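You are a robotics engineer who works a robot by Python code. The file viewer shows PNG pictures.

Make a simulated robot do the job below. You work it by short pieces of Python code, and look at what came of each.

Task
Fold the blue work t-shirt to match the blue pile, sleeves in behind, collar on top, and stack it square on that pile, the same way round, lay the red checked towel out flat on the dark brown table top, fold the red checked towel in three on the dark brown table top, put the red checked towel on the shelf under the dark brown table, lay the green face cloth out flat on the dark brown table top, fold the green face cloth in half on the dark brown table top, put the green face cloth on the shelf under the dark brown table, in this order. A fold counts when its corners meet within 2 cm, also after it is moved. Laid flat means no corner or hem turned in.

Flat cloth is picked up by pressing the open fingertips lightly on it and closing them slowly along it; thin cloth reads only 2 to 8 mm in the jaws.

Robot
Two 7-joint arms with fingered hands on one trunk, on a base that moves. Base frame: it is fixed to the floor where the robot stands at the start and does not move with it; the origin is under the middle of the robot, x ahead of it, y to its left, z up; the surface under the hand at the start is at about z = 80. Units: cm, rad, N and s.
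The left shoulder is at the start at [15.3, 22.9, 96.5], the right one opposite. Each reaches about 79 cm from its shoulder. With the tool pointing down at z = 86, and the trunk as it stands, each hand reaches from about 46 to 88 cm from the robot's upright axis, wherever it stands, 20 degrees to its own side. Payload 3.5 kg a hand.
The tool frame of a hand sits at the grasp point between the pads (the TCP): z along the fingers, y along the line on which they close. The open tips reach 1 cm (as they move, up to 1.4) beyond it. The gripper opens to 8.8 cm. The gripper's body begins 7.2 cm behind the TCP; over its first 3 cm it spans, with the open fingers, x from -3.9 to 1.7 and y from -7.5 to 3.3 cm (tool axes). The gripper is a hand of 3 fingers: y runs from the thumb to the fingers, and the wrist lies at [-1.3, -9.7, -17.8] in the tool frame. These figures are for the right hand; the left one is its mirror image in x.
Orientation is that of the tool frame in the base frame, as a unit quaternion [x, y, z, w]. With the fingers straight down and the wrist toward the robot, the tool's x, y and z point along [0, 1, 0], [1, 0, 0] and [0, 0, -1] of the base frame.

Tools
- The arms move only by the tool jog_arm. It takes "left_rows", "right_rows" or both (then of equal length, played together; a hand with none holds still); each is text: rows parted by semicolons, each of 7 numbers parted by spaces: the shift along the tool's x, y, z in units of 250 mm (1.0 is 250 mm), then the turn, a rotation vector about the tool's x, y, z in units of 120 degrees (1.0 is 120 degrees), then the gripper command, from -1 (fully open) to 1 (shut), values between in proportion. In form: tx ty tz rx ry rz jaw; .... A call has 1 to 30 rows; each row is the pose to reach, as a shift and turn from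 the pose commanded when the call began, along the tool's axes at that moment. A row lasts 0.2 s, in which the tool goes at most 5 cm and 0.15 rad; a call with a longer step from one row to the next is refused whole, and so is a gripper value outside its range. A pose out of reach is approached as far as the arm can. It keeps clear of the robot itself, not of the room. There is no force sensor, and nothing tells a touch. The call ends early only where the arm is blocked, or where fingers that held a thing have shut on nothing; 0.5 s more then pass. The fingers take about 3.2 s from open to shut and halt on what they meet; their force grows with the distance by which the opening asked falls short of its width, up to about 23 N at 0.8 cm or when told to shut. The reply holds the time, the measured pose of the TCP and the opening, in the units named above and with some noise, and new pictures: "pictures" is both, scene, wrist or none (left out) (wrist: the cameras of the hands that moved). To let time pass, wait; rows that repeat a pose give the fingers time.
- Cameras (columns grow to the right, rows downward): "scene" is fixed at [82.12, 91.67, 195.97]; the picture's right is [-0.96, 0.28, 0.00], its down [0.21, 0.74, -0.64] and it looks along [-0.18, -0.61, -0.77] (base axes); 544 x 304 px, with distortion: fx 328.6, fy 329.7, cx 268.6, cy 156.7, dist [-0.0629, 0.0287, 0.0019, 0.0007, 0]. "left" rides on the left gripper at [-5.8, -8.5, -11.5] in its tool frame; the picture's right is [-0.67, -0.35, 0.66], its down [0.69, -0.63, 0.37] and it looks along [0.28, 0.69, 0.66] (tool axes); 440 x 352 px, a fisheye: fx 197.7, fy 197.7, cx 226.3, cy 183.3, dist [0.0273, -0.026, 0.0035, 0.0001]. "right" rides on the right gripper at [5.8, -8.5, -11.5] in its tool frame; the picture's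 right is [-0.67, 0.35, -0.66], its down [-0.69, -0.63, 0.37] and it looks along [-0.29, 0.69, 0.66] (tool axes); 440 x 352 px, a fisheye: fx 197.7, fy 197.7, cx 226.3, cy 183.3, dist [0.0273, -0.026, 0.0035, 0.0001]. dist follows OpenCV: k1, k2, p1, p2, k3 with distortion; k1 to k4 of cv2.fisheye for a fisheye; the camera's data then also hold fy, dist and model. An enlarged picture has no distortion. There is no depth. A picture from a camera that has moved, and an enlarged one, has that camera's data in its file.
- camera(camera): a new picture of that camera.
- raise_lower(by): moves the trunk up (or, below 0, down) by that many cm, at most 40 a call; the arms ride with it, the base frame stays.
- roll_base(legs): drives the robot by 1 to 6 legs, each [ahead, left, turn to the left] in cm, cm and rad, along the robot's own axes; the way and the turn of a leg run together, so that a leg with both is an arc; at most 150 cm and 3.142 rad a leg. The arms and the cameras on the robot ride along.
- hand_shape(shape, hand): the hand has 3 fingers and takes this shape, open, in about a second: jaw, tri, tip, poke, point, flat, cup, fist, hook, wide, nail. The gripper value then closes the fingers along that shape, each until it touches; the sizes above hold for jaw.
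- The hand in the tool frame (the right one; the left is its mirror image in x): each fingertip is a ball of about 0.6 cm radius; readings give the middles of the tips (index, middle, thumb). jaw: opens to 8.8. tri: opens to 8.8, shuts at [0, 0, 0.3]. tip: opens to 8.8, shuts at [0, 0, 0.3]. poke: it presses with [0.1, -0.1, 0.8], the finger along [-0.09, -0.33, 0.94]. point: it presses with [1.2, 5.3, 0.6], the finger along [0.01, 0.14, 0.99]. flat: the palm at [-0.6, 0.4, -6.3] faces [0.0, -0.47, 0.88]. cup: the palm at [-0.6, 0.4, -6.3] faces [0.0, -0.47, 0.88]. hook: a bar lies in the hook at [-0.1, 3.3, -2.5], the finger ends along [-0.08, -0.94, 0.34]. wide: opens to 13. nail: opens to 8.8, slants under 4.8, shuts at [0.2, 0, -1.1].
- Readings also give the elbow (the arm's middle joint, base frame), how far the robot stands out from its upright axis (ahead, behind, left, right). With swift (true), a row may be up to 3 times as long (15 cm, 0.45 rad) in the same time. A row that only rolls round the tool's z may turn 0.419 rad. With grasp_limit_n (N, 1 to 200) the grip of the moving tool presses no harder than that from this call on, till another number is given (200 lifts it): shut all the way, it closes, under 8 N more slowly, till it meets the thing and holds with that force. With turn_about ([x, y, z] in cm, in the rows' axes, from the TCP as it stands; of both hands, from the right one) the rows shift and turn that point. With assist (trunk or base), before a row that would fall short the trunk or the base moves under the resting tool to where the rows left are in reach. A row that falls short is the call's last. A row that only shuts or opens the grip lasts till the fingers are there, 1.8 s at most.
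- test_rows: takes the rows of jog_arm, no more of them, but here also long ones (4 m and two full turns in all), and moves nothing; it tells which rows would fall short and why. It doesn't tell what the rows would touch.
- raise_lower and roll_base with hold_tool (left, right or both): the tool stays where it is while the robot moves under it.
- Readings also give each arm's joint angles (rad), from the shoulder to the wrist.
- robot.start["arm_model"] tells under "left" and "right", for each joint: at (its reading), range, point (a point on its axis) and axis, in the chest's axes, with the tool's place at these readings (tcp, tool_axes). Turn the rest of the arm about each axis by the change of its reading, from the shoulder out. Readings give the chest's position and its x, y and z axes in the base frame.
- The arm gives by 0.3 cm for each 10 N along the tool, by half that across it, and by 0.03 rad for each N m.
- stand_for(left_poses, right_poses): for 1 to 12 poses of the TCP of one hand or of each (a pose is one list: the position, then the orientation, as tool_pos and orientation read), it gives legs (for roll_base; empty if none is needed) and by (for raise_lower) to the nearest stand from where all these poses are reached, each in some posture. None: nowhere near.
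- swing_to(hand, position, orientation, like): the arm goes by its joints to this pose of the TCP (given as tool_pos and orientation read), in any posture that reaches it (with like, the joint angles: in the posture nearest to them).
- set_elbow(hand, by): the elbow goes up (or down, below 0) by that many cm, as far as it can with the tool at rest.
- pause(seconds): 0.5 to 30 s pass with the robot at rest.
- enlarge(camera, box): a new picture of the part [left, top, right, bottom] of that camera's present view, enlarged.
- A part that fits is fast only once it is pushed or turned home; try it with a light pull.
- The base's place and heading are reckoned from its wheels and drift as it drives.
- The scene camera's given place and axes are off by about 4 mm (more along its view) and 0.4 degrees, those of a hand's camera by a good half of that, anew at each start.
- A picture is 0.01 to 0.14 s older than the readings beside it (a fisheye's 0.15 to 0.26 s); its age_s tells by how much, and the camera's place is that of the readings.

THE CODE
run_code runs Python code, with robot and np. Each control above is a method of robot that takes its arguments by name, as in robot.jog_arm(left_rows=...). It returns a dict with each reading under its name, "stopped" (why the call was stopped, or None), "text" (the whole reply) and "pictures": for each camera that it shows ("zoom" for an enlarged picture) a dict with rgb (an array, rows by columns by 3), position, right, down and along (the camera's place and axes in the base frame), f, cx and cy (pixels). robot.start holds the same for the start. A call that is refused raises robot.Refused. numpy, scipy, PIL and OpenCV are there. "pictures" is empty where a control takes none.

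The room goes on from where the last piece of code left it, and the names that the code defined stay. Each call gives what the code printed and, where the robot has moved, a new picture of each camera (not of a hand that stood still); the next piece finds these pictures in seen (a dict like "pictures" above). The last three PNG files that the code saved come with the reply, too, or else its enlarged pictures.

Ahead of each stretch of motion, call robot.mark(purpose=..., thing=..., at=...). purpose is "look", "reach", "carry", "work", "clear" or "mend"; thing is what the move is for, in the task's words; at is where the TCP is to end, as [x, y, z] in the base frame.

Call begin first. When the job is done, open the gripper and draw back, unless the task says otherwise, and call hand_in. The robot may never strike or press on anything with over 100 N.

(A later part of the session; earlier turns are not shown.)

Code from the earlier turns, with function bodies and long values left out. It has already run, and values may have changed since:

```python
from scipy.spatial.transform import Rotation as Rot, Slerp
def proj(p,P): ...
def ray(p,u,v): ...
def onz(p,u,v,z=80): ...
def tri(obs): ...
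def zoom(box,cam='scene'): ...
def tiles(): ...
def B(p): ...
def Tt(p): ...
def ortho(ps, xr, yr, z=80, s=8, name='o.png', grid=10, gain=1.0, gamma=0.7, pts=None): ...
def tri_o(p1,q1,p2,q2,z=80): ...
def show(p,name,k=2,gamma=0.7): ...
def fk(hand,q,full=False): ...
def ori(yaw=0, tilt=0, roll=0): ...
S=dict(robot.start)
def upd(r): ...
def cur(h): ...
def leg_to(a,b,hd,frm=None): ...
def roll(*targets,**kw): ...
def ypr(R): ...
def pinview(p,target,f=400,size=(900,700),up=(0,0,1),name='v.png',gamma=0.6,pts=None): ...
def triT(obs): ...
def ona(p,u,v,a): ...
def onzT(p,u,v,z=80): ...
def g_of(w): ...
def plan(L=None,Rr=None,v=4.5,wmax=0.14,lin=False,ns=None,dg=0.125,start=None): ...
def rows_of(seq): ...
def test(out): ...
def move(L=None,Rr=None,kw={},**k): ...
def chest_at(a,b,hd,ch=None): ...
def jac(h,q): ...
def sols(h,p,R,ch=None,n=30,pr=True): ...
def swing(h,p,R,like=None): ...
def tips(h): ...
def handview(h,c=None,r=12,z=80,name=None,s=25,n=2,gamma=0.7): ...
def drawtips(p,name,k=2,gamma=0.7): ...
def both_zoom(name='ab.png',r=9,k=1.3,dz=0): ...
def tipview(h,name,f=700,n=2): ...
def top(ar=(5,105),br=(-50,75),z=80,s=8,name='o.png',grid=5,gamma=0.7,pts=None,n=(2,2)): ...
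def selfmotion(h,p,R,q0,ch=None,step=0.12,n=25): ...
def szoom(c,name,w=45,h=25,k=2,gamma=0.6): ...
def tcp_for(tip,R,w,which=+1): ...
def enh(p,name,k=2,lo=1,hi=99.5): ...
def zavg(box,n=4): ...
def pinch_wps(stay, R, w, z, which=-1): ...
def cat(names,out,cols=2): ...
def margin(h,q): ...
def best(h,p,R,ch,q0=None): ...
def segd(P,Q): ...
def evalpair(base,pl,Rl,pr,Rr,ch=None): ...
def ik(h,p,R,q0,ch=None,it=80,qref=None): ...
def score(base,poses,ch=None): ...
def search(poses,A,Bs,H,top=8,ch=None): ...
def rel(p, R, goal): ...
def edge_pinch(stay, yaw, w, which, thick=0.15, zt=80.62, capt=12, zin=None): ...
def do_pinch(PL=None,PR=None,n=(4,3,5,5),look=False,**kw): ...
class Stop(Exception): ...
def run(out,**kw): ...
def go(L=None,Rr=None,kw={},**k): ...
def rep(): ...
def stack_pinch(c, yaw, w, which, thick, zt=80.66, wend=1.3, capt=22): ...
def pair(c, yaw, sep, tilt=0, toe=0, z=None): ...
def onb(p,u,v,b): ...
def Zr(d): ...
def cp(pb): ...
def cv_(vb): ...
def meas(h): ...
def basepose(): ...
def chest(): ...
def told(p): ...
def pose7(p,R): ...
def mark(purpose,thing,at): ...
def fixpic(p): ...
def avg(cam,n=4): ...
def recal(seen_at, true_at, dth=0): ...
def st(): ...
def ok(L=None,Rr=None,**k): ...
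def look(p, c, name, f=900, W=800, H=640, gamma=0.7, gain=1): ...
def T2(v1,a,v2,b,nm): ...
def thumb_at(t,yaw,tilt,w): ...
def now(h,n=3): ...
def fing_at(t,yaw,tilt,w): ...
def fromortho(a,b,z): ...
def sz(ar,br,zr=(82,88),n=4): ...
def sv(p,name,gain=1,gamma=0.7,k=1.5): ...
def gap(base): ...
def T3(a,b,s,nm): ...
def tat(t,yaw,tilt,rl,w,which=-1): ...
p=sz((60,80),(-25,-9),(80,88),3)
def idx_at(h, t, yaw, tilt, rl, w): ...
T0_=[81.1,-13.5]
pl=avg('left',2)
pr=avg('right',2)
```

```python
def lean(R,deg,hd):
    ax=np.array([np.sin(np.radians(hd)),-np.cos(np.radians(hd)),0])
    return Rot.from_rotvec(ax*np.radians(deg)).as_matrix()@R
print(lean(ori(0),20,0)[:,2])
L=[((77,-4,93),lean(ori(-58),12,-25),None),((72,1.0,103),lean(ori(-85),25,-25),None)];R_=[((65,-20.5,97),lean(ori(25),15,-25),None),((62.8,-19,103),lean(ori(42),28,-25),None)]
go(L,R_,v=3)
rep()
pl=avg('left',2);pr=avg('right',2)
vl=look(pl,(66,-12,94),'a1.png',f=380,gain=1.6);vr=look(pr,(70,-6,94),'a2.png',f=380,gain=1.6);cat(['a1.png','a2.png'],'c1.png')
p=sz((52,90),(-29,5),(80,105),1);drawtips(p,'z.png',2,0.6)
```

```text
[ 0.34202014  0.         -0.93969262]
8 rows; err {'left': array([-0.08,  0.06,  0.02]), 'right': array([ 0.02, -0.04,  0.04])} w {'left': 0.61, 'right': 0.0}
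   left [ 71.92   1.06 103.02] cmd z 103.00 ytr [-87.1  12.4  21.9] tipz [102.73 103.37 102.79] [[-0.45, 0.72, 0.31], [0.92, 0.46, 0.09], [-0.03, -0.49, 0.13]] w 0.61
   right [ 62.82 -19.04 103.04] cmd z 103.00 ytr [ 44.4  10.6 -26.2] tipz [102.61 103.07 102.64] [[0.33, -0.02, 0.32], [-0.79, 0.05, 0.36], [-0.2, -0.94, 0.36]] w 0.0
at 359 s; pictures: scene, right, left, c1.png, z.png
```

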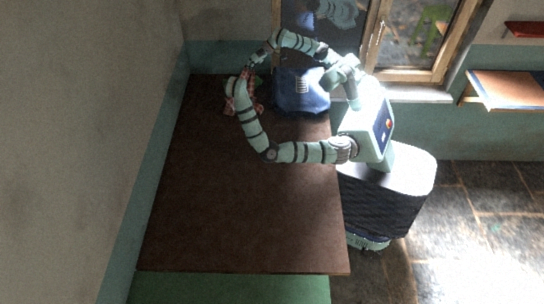

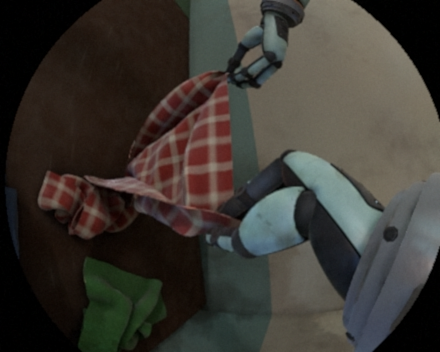

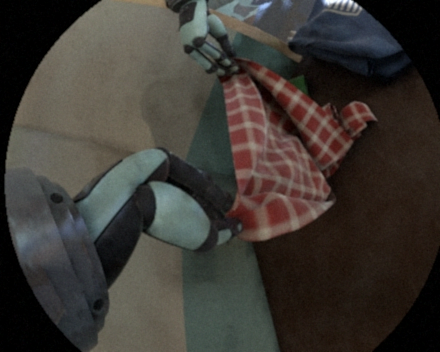

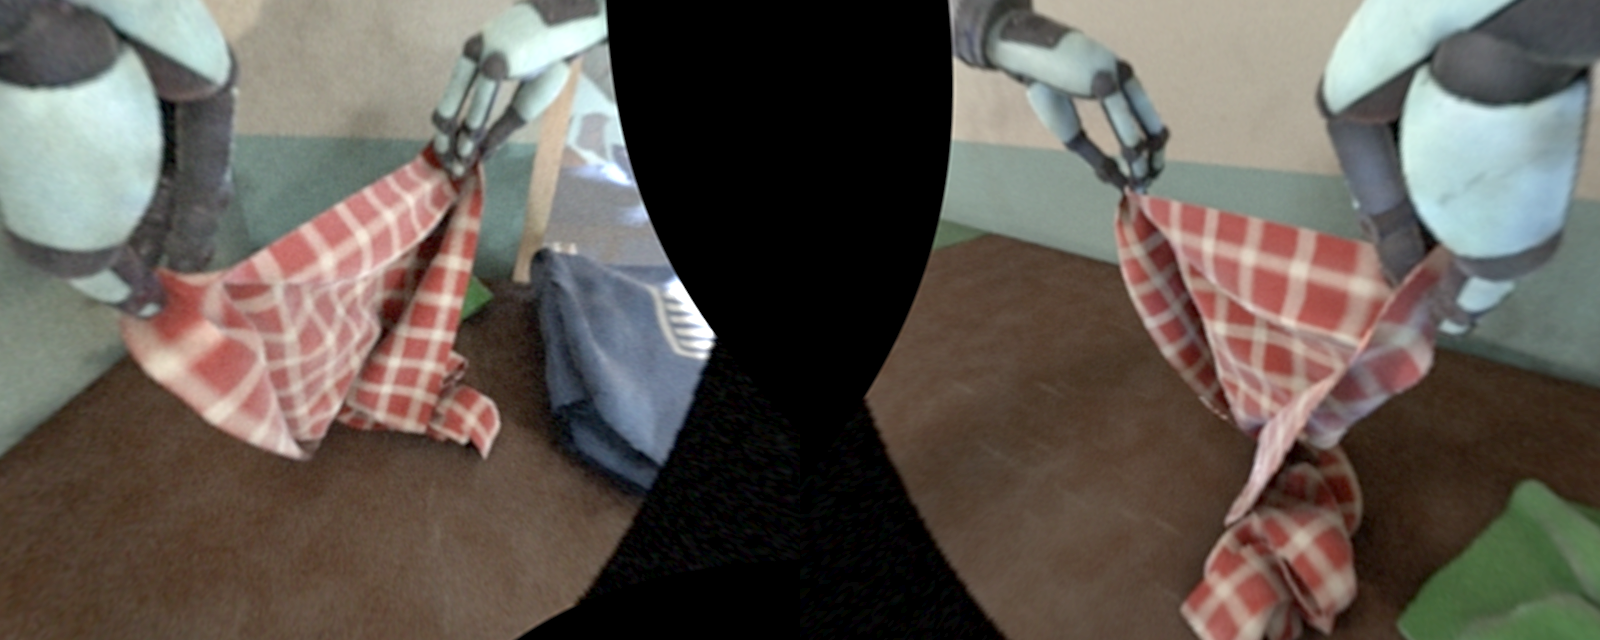

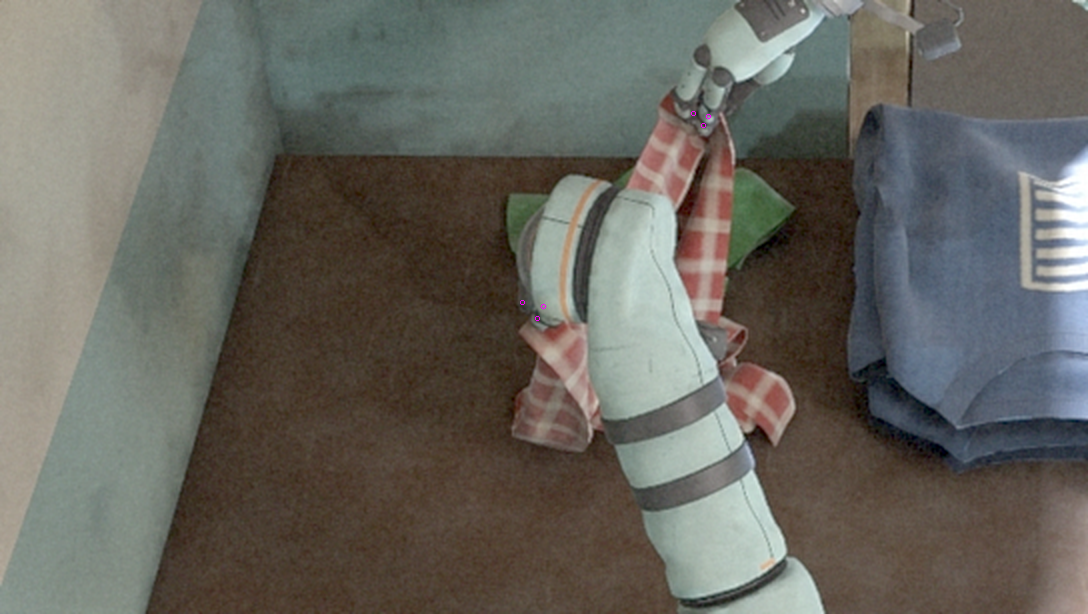

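```python
roll((-9,27,0),(-50,27,0))
rep()
pl=avg('left',2);pr=avg('right',2)
c=(meas('left')[0]+meas('right')[0])/2-[0,0,20]
vl=look(pl,c,'a1.png',f=380,gain=1.3);vr=look(pr,c,'a2.png',f=380,gain=1.3);cat(['a1.png','a2.png'],'c1.png')
p=sz((5,50),(10,55),(55,105),1);drawtips(p,'z.png',2,0.7)
```

```text
roll [[-10.48, 18.41, 0.4419], [-41.0, 0.0, 0.0]] stopped None base [-49.9  27.6   0.1]
   left [ 19.99  54.18 102.96] cmd z 0.00 ytr [-61.7  12.1  22. ] tipz [102.67 103.31 102.73] [[-0.45, 0.72, 0.31], [0.92, 0.46, 0.09], [-0.03, -0.49, 0.13]] w 0.61
   right [ 20.44  32.08 102.97] cmd z 0.00 ytr [ 69.9  10.5 -26.2] tipz [102.54 103.   102.57] [[0.33, -0.02, 0.32], [-0.79, 0.05, 0.36], [-0.2, -0.94, 0.36]] w 0.0
at 364 s; pictures: scene, right, left, c1.png, z.png
```

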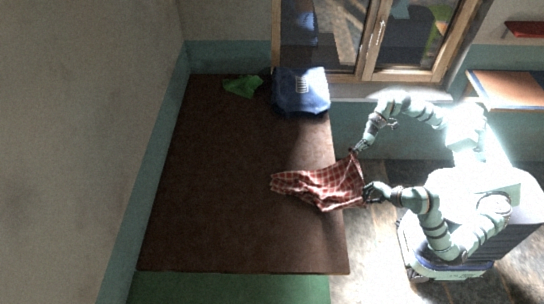

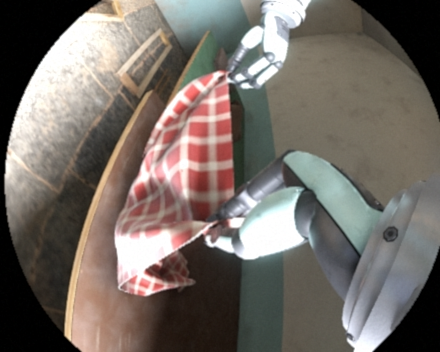

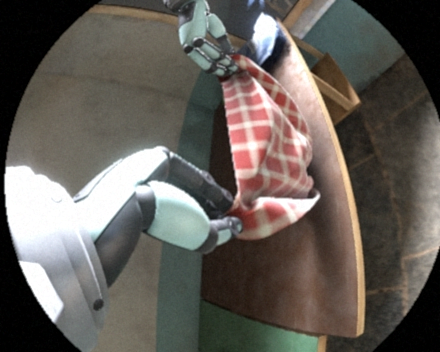

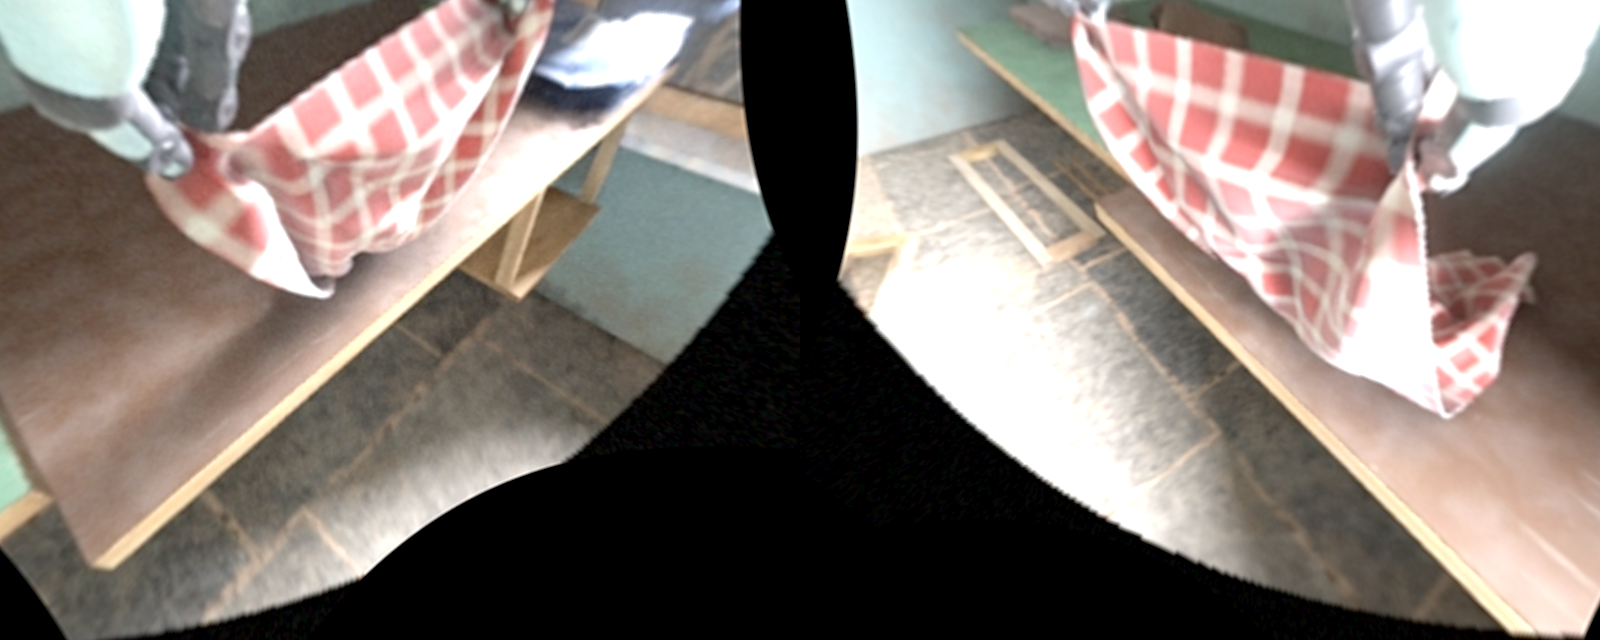

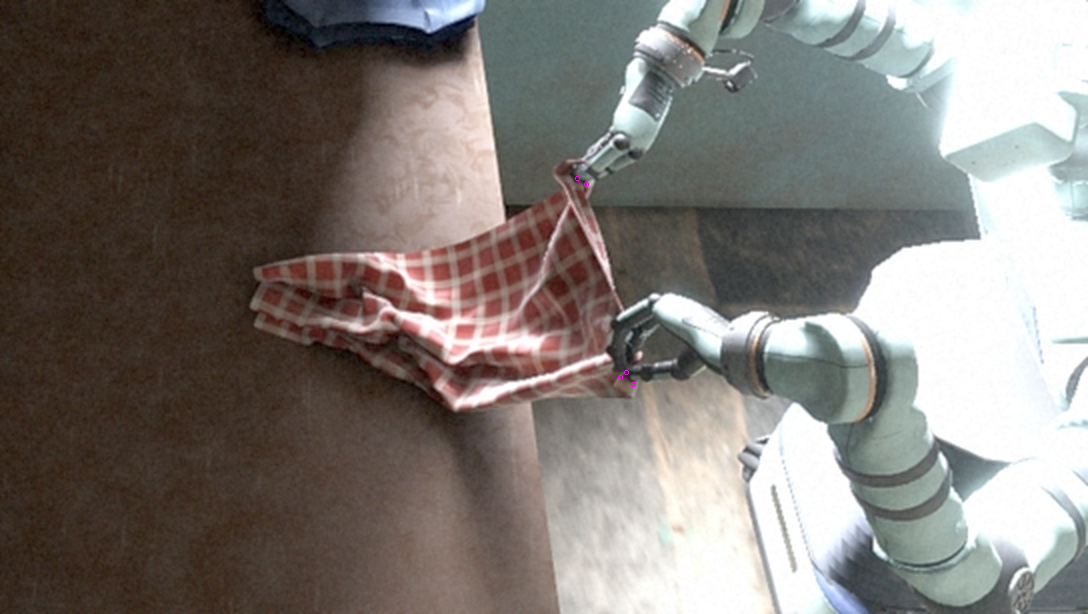

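```python
L=[((4.5,39.5,110),lean(ori(-60),30,0),None)];R_=[((4.5,17.0,110),lean(ori(62),30,0),None)]
go(L,R_,v=3.5)
r=upd(robot.pause(seconds=1.0))
rep()
pl=avg('left',1);pr=avg('right',1)
c=(meas('left')[0]+meas('right')[0])/2-[0,0,20]
vl=look(pl,c,'a1.png',f=380,gain=1.1);vr=look(pr,c,'a2.png',f=380,gain=1.1);cat(['a1.png','a2.png'],'c1.png')
p=sz((-5,35),(10,45),(55,110),1);drawtips(p,'z.png',2,0.9)
```

```text
7 rows; err {'left': array([-0.06, -0.18, -0.04]), 'right': array([-0.13, -0.14, -0.02])} w {'left': 0.61, 'right': 0.0}
   left [  4.43  39.34 109.99] cmd z 110.00 ytr [-63.5  14.5  26.5] tipz [109.71 110.43 109.74] [[-0.45, 0.72, 0.31], [0.92, 0.46, 0.09], [-0.03, -0.49, 0.13]] w 0.61
   right [  4.38  16.89 109.98] cmd z 110.00 ytr [ 65.4  13.6 -27. ] tipz [109.55 110.03 109.54] [[0.33, -0.02, 0.32], [-0.79, 0.05, 0.36], [-0.2, -0.94, 0.36]] w 0.0
at 368 s; pictures: scene, right, left, c1.png, z.png
```

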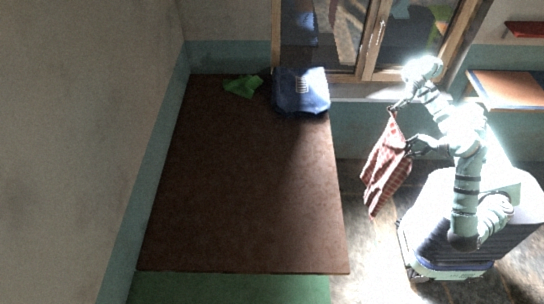

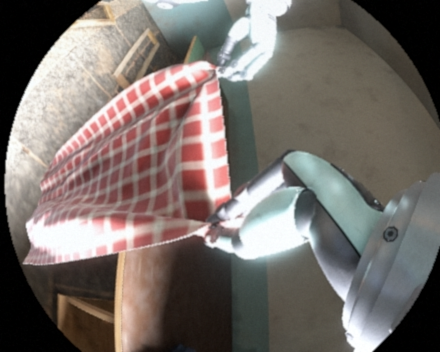

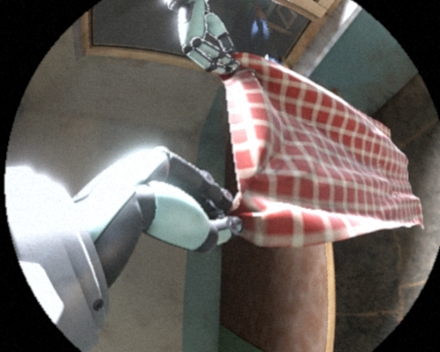

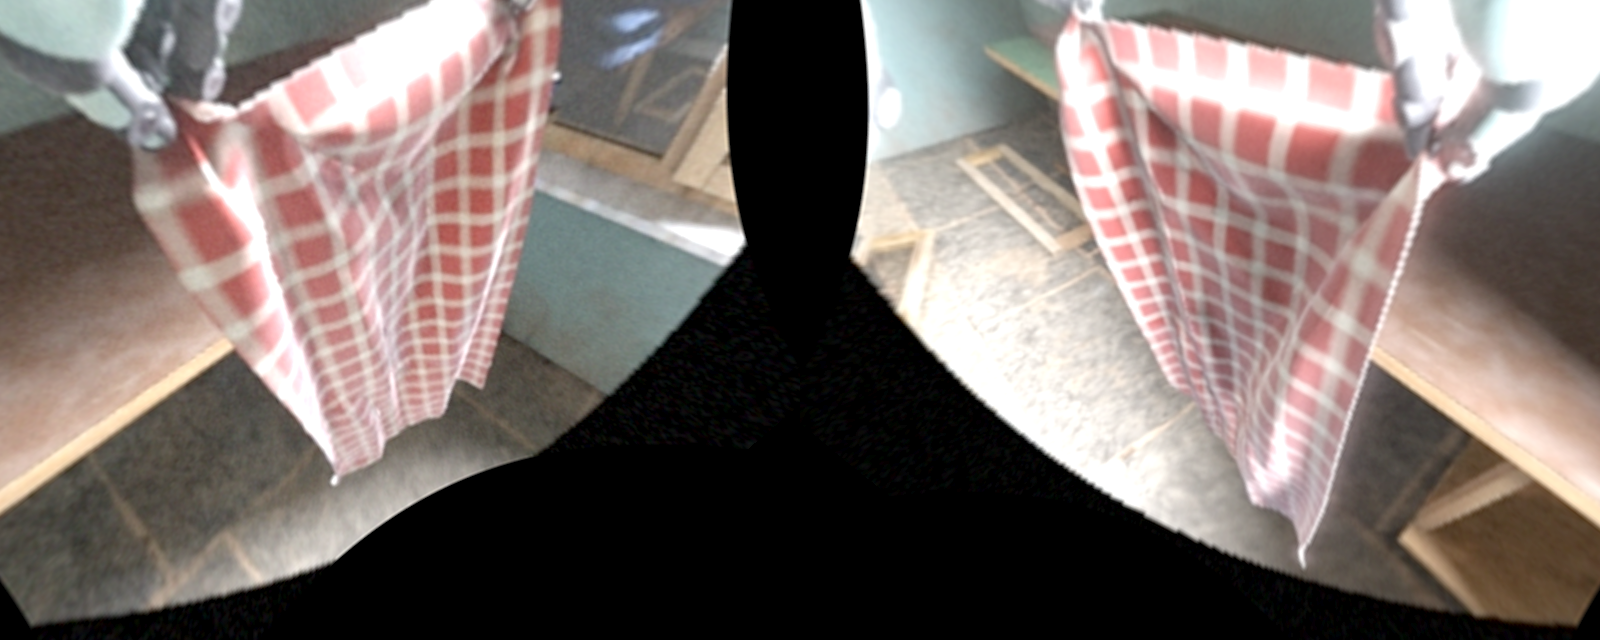

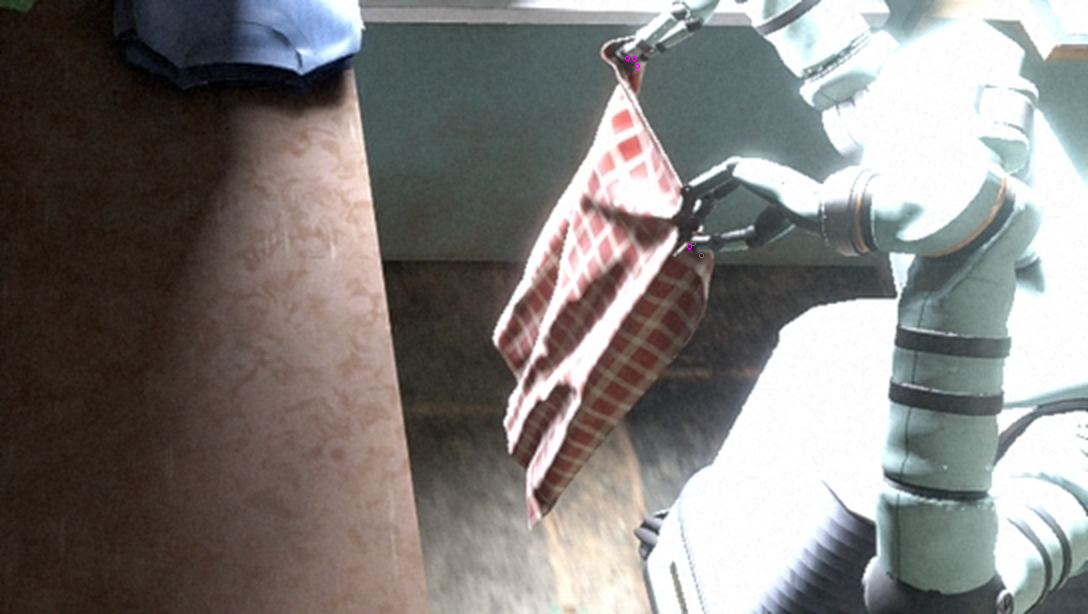

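```python
c=chest(); bp=basepose(); print(c[0]-[bp[0],bp[1],0])
for ln,yw in [(30,65),(25,80),(20,80),(15,70)]:
  for a in (77,80):
    evalpair((-3,28,0),np.array([a,39.5,82]),lean(ori(-yw),ln,0),np.array([a,16.5,82]),lean(ori(yw),ln,0))
```

```text
[11.93628493 -0.12289085 90.07      ]
(-3, 28, 0) L e0.0 m1.08 [ 1.7  0.8 -0.9  1.1  1.7 -0.9 -0.5] [41. 62. 91.] | R e0.0 m1.09 [ 1.7  0.8 -0.8  1.1  1.7 -0.9 -0.5] [41. -6. 91.] d23
(-3, 28, 0) L e0.0 m0.82 [ 1.7  0.7 -0.8  0.9  1.7 -1.  -0.7] [42. 59. 91.] | R e0.0 m0.83 [ 1.7  0.7 -0.8  0.9  1.7 -1.  -0.7] [42. -3. 91.] d23
(-3, 28, 0) L e0.0 m0.76 [ 1.7  0.7 -0.7  0.8  1.9 -1.3 -0.8] [42. 58. 92.] | R e0.0 m0.76 [ 1.7  0.7 -0.7  0.8  1.9 -1.3 -0.8] [42. -2. 92.] d23
(-3, 28, 0) L e0.3 m0.16 [ 2.   0.5 -0.9  0.2  2.1 -1.3 -1.2] [43. 50. 97.] | R e0.3 m0.16 [ 2.   0.5 -0.8  0.2  2.1 -1.3 -1.2] [43.  6. 97.] d23
(-3, 28, 0) L e0.0 m0.57 [ 1.8  0.6 -0.7  0.6  2.  -1.4 -0.8] [43. 55. 94.] | R e0.0 m0.57 [ 1.8  0.6 -0.7  0.6  2.  -1.4 -0.8] [43.  1. 94.] d23
(-3, 28, 0) L e2.0 m0.30 [ 1.9  0.5 -0.7  0.3  2.  -1.4 -1. ] [43. 52. 96.] | R e2.0 m0.30 [ 1.9  0.5 -0.7  0.3  2.  -1.4 -1. ] [43.  4. 96.] d23
(-3, 28, 0) L e0.0 m0.59 [ 1.8  0.6 -0.7  0.6  1.9 -1.4 -0.6] [43. 56. 94.] | R e0.0 m0.60 [ 1.8  0.6 -0.7  0.6  1.9 -1.4 -0.6] [43.  0. 94.] d23
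(-3, 28, 0) L e1.9 m0.03 [ 2.   0.4 -0.7  0.1  2.  -1.4 -1. ] [43. 48. 98.] | R e1.8 m0.03 [ 2.   0.4 -0.7  0.1  2.  -1.4 -1. ] [43.  8. 98.] d23
at 368 s; pictures: none, as the robot has not moved
```

```python
mark('work','red checked towel',(78,33,82))
L=[((15,39.5,95),lean(ori(-72),28,0),None),((22,39.5,87.5),lean(ori(-78),26,0),None),((27,39.5,85),lean(ori(-80),25,0),None)]
R_=[((15,17.0,95),lean(ori(72),28,0),None),((22,17.0,87.5),lean(ori(78),26,0),None),((27,17.0,85),lean(ori(80),25,0),None)]
go(L,R_,v=3.5)
roll((-22,31,0))
rep()
pl=avg('left',1);pr=avg('right',1)
c=(meas('left')[0]+meas('right')[0])/2-[15,0,5]
vl=look(pl,c,'a1.png',f=330,gain=1.1);vr=look(pr,c,'a2.png',f=330,gain=1.1);cat(['a1.png','a2.png'],'c1.png')
p=sz((15,65),(10,50),(70,90),1);drawtips(p,'z.png',2,0.7)
```

```text
10 rows; err {'left': array([ 0.01, -0.11,  0.04]), 'right': array([-0.09, -0.07, -0.06])} w {'left': 0.61, 'right': 0.0}
roll [[27.92, 3.41, -0.0011]] stopped stopped in leg 1: the robot was blocked (the scanner: something stands in an arm's way); the commanded pose is now the measured one base [-26.9  30.2   0.2]
   left [49.94 42.34 85.17] cmd z 0.00 ytr [-80.8   4.3  24.9] tipz [84.75 85.51 85.01] [[-0.45, 0.72, 0.31], [0.92, 0.46, 0.09], [-0.05, -0.53, 0.11]] w 0.61
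   right [49.85 19.87 85.02] cmd z 0.00 ytr [ 80.8   4.4 -24.6] tipz [84.59 85.04 84.83] [[0.33, -0.02, 0.32], [-0.87, 0.22, 0.4], [-0.36, -0.82, 0.31]] w 0.0
at 377 s; pictures: scene, right, left, c1.png, z.png
```

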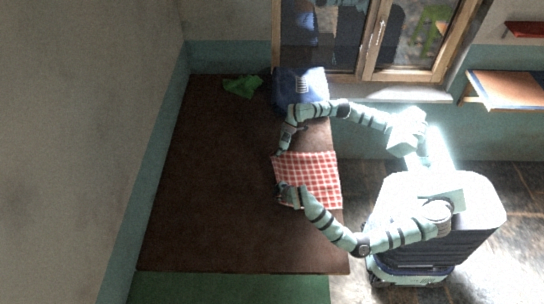

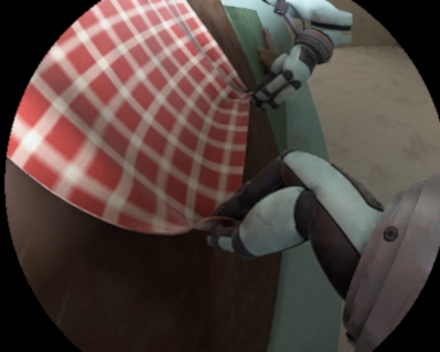

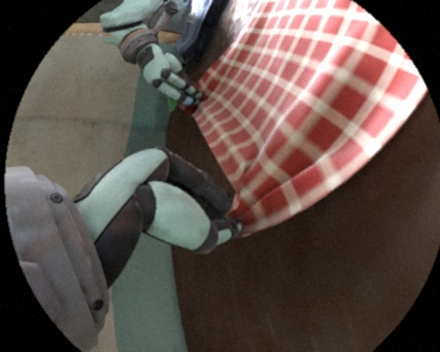

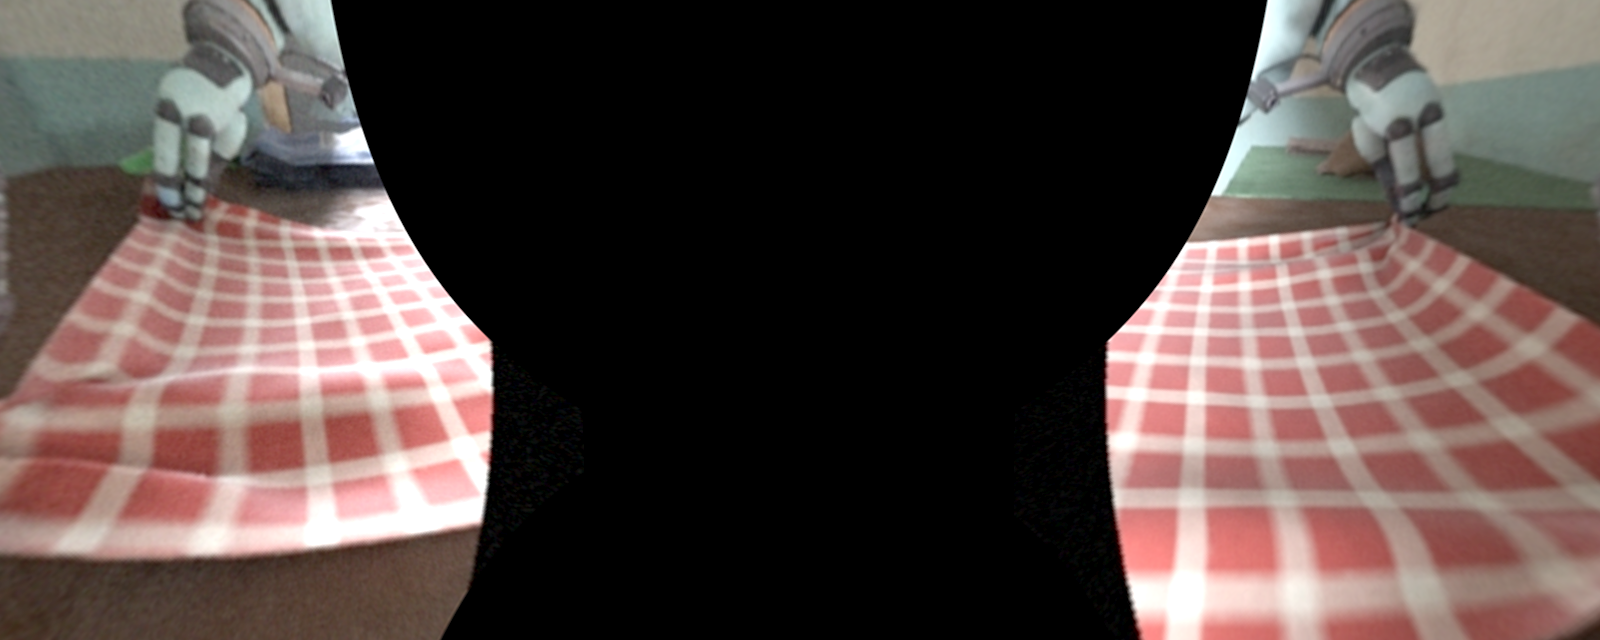

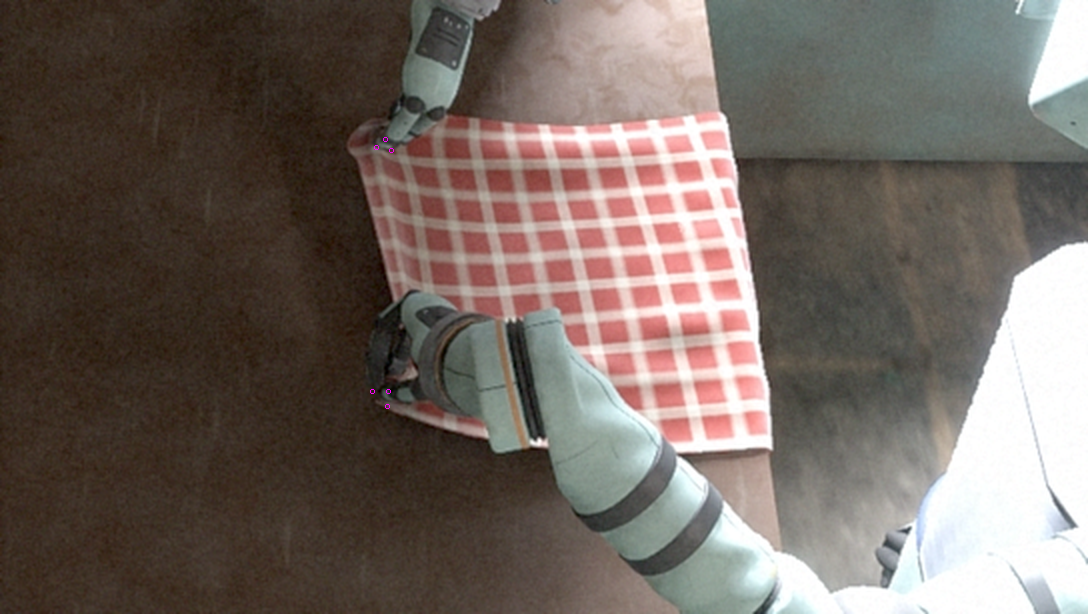

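```python
for h in('left','right'): print(h,Tt(cp(S[h+'_elbow'])).round(1),S[h+'_joint angles'])
ps=top((15,65),(-50,72),z=80,s=8,name='t.png',n=(1,2))
```

```text
left [19.7 62.4 85.8] [1.766, 0.724, -0.37, 1.171, 1.792, -1.707, -0.41]
right [18.9 -4.4 91.1] [1.929, 0.911, -0.852, 1.182, 2.016, -1.358, -0.489]
at 377 s; pictures: t.png
```

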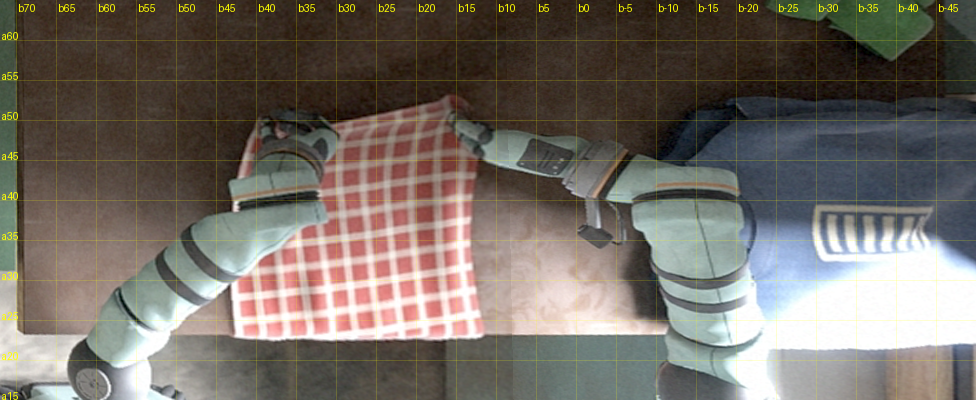

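```python
r=upd(robot.set_elbow(hand='left',by=14));print(r['stopped'])
r=upd(robot.set_elbow(hand='right',by=9));print(r['stopped'])
for h in('left','right'): print(h,Tt(cp(S[h+'_elbow'])).round(1),S[h+'_joint angles'])
if min(S['left_elbow'][2],S['right_elbow'][2])>94:
    roll((-4,33,0))
    rep()
    ps=top((15,95),(-10,72),z=80,s=10,name='t.png',n=(2,2))
    p=sz((15,55),(10,50),(70,82),1);drawtips(p,'z.png',2,0.7)
```

```text
None
None
left [16.7 66.4 99.5] [2.307, 1.054, -1.602, 1.197, 2.473, -0.967, -0.784]
right [ 16.9  -4.9 100. ] [2.337, 1.031, -1.655, 1.203, 2.491, -0.93, -0.782]
roll [[22.87, 2.79, -0.0031]] stopped None base [-4.3 32.9  0. ]
   left [72.93 45.05 85.08] cmd z 0.00 ytr [-80.8   4.3  24.9] tipz [84.66 85.42 84.92] [[-0.45, 0.72, 0.31], [0.92, 0.46, 0.09], [-0.05, -0.53, 0.11]] w 0.61
   right [72.8  22.61 84.94] cmd z 0.00 ytr [ 80.8   4.4 -24.6] tipz [84.51 84.96 84.75] [[0.33, -0.02, 0.32], [-0.87, 0.22, 0.4], [-0.36, -0.82, 0.31]] w 0.0
at 383 s; pictures: scene, right, left, t.png, z.png
```

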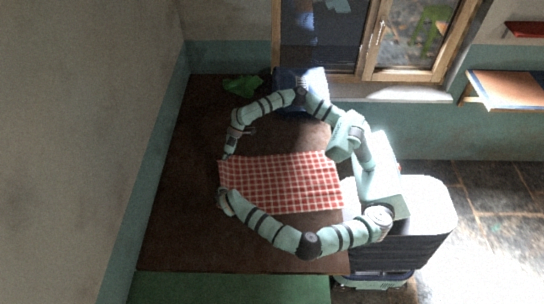

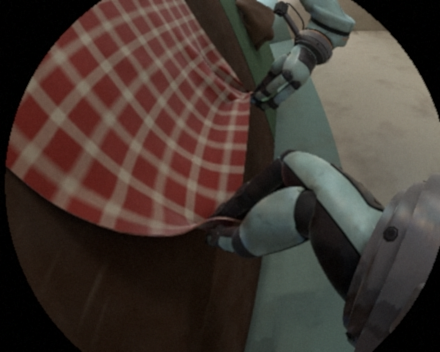

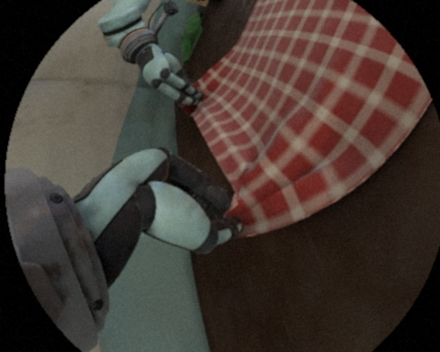

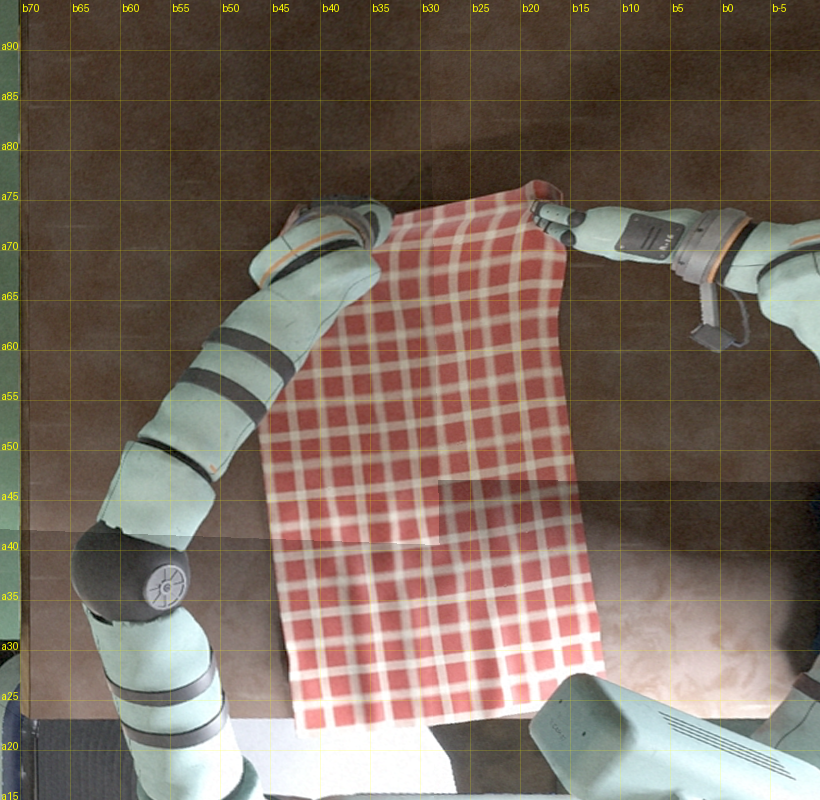

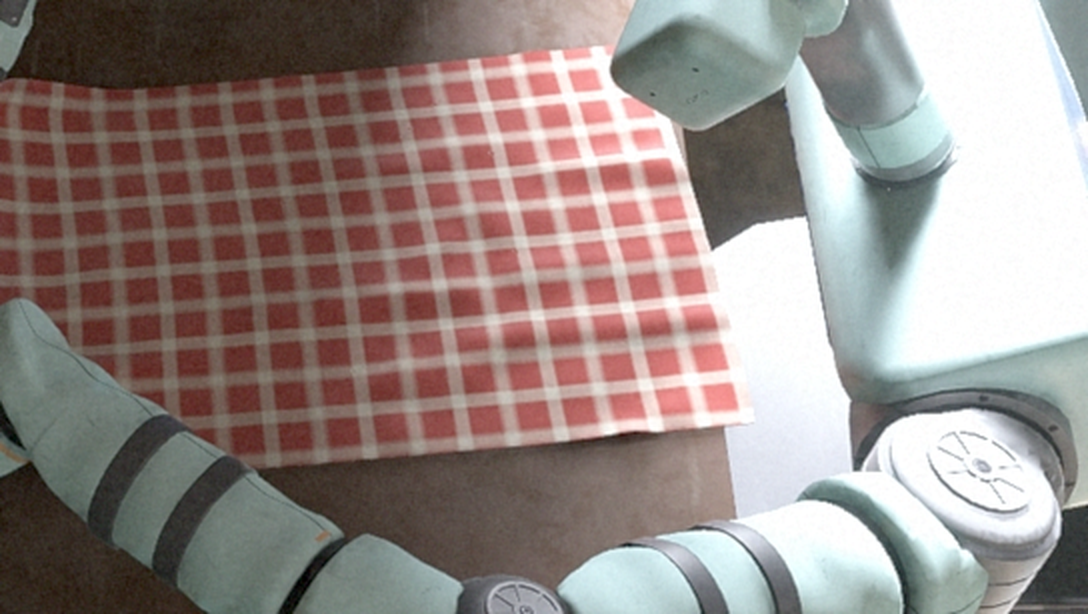

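```python
go([((75.6,45.2,82.5),lean(ori(-82),22,0),None)],[((72.6,22.6,82.5),lean(ori(85),22,0),None)],v=2)
for h in('left','right'): print(h,Tt(cp(S[h+'_elbow'])).round(1))
roll((0.3,32.9,0))
rep()
ps=top((15,95),(-10,72),z=80,s=10,name='t.png',n=(2,2))
pl=avg('left',3);pr=avg('right',3)
look(pl,meas('left')[0],'a1.png',f=600,gain=1.6);look(pr,meas('right')[0],'a2.png',f=600,gain=1.6);cat(['a1.png','a2.png'],'c1.png')
look(pr,meas('left')[0],'a1.png',f=1800,gain=1.6);look(pl,meas('right')[0],'a2.png',f=1800,gain=1.6);cat(['a1.png','a2.png'],'c2.png')
```

```text
2 rows; err {'left': array([ 0.13,  0.06, -0.12]), 'right': array([ 0.09,  0.18, -0.08])} w {'left': 0.61, 'right': 0.0}
left [41.8 65.9 96.3]
right [40.8 -1.3 97.9]
roll [[4.56, -0.02, -0.0001]] stopped None base [ 0.1 33.   0.1]
   left [80.25 45.4  82.42] cmd z 0.00 ytr [-82.4   3.   22. ] tipz [82.   82.71 82.27] [[-0.45, 0.72, 0.31], [0.92, 0.46, 0.09], [-0.05, -0.53, 0.11]] w 0.61
   right [77.22 22.84 82.53] cmd z 0.00 ytr [ 85.4   2.1 -22.1] tipz [82.11 82.49 82.35] [[0.33, -0.02, 0.32], [-0.87, 0.22, 0.4], [-0.36, -0.82, 0.31]] w 0.0
at 386 s; pictures: scene, right, left, t.png, c1.png, c2.png
```

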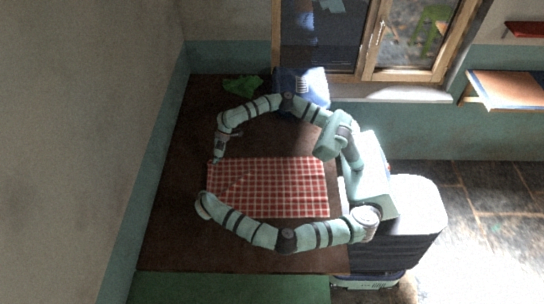

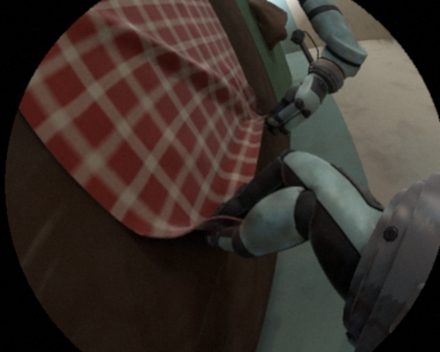

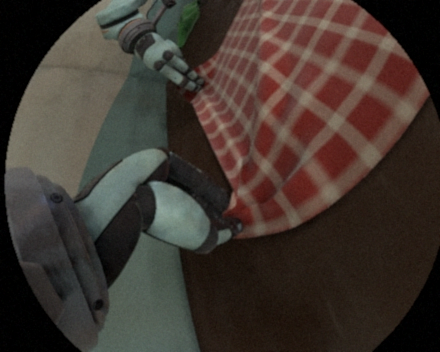

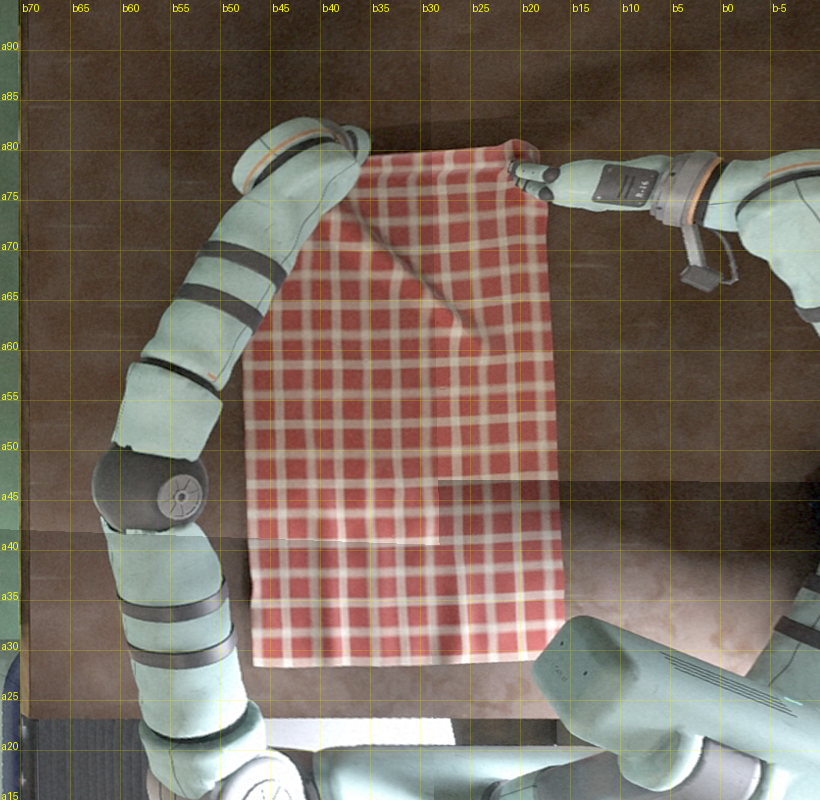

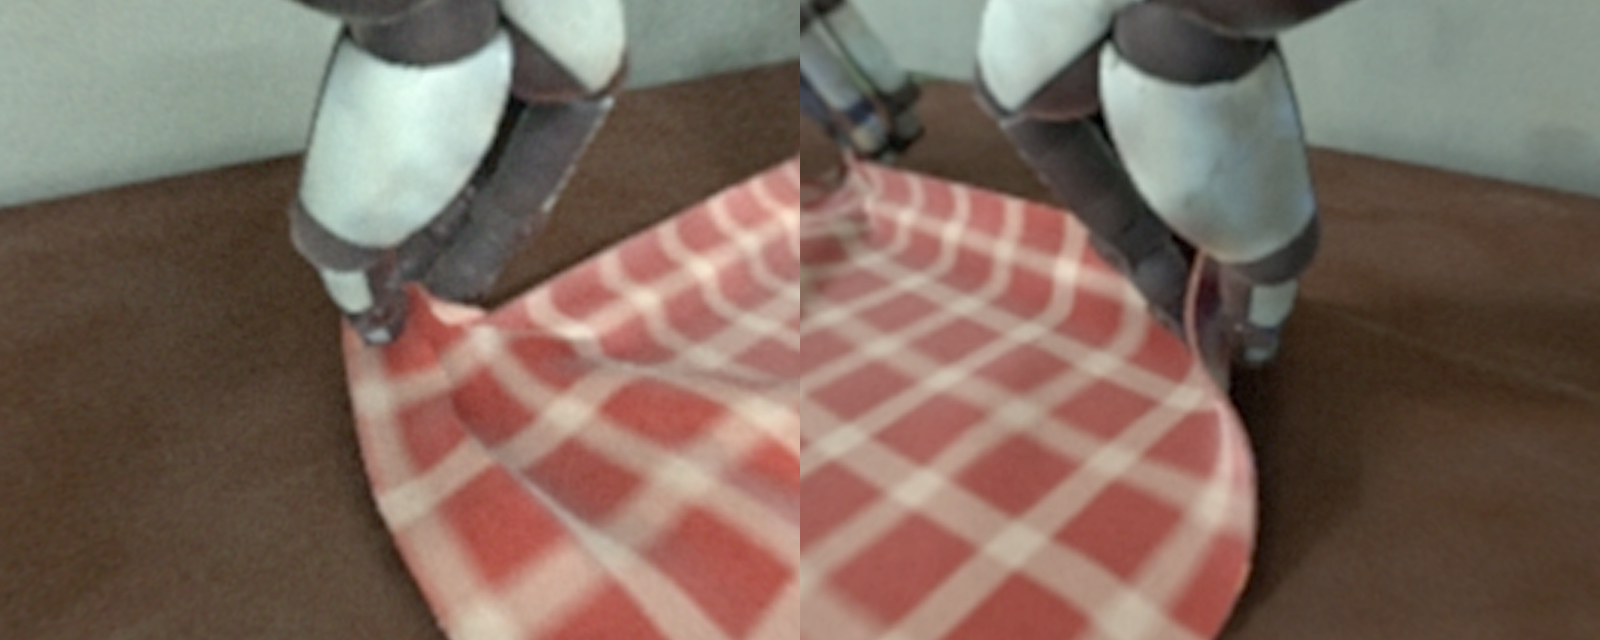

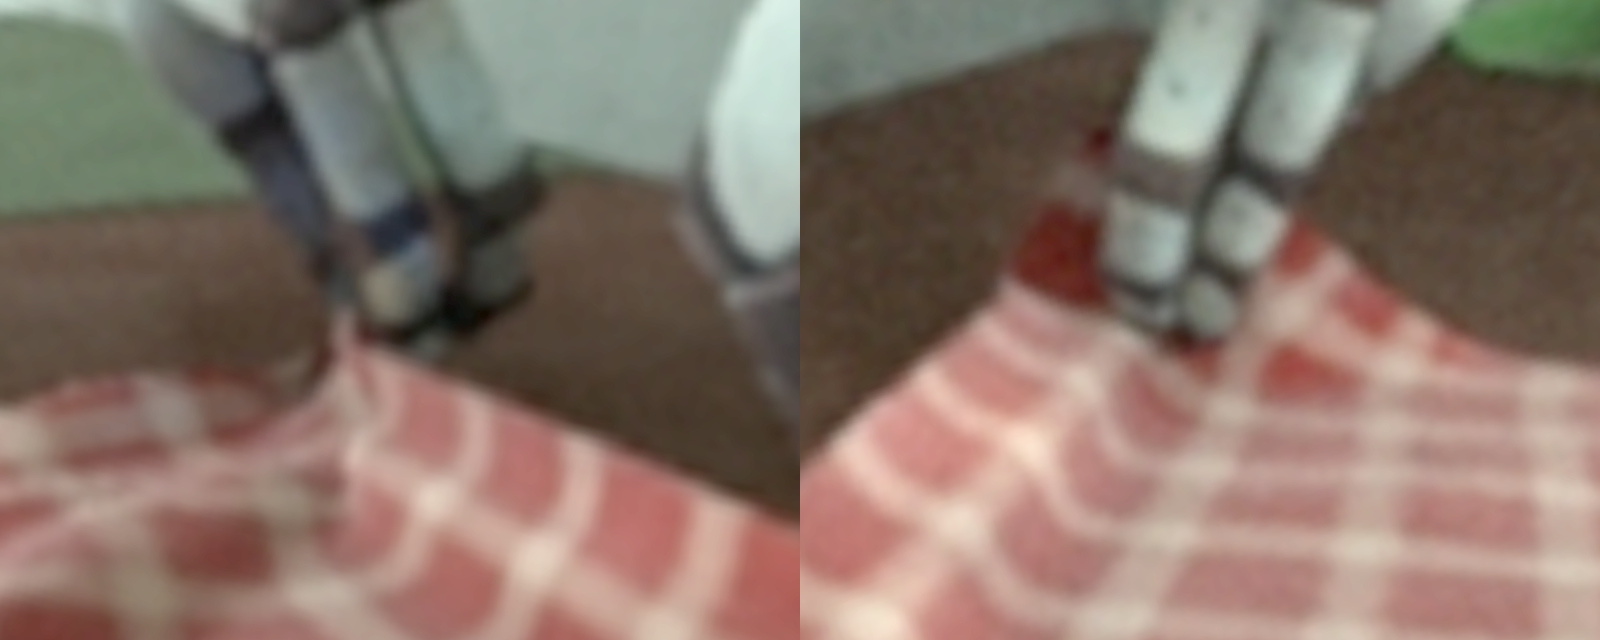

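```python
mark('clear','red checked towel',(76,34,90))
tl=tips('left')[2];fr=tips('right')[0];print(tl,fr)
L=[tat([80.2,46.0,80.75],-86,14,16,0.6),tat([80.2,46.2,80.6],-86,14,16,1.2),tat([80.3,48.6,80.6],-86,12,16,4.0),tat([80.3,48.6,80.6],-86,12,16,4.0),tat([79.5,48.6,85],-84,10,16,4.5)]
R_=[idx_at('right',[fr[0],fr[1]-0.3,80.9],86,-4,-18,0.0),idx_at('right',[fr[0],fr[1]-0.3,80.7],86,-5,-18,1.2),idx_at('right',[fr[0],fr[1]-0.3,80.7],86,-6,-18,4.0),idx_at('right',[fr[0],fr[1]-0.3,80.7],86,-6,-18,6.0),idx_at('right',[fr[0]-0.5,fr[1],85],84,-4,-18,6.0)]
go(L,R_,ns=[2,2,5,3,3],lin=True)
rep()
ps=top((15,95),(-10,72),z=80,s=10,name='t.png',n=(2,2))
pl=avg('left',3);pr=avg('right',3)
look(pl,(79,45,80),'a1.png',f=600,gain=1.6);look(pr,(78,21,80),'a2.png',f=600,gain=1.6);cat(['a1.png','a2.png'],'c1.png')
```

```text
[80.17742505 45.91372502 82.27161488] [77.03667254 22.84946403 82.10889931]
15 rows; err {'left': array([ 0.01, -0.01, -0.05]), 'right': array([-0.11,  0.1 , -0.03])} w {'left': 4.35, 'right': 6.22}
   left [79.74 45.82 85.69] cmd z 85.74 ytr [-83.7  10.   15.7] tipz [85.79 86.15 85.08] [[-0.49, 2.84, 0.27], [0.87, 2.82, 0.27], [0.05, -2.92, 0.12]] w 4.35
   right [76.44 19.35 85.66] cmd z 85.69 ytr [ 84.3  -4.2 -18.1] tipz [84.86 85.36 85.63] [[0.47, 3.61, 0.41], [-1.02, 3.66, 0.36], [0.01, -3.7, 0.32]] w 6.22
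at 390 s; pictures: scene, right, left, t.png, c1.png
```

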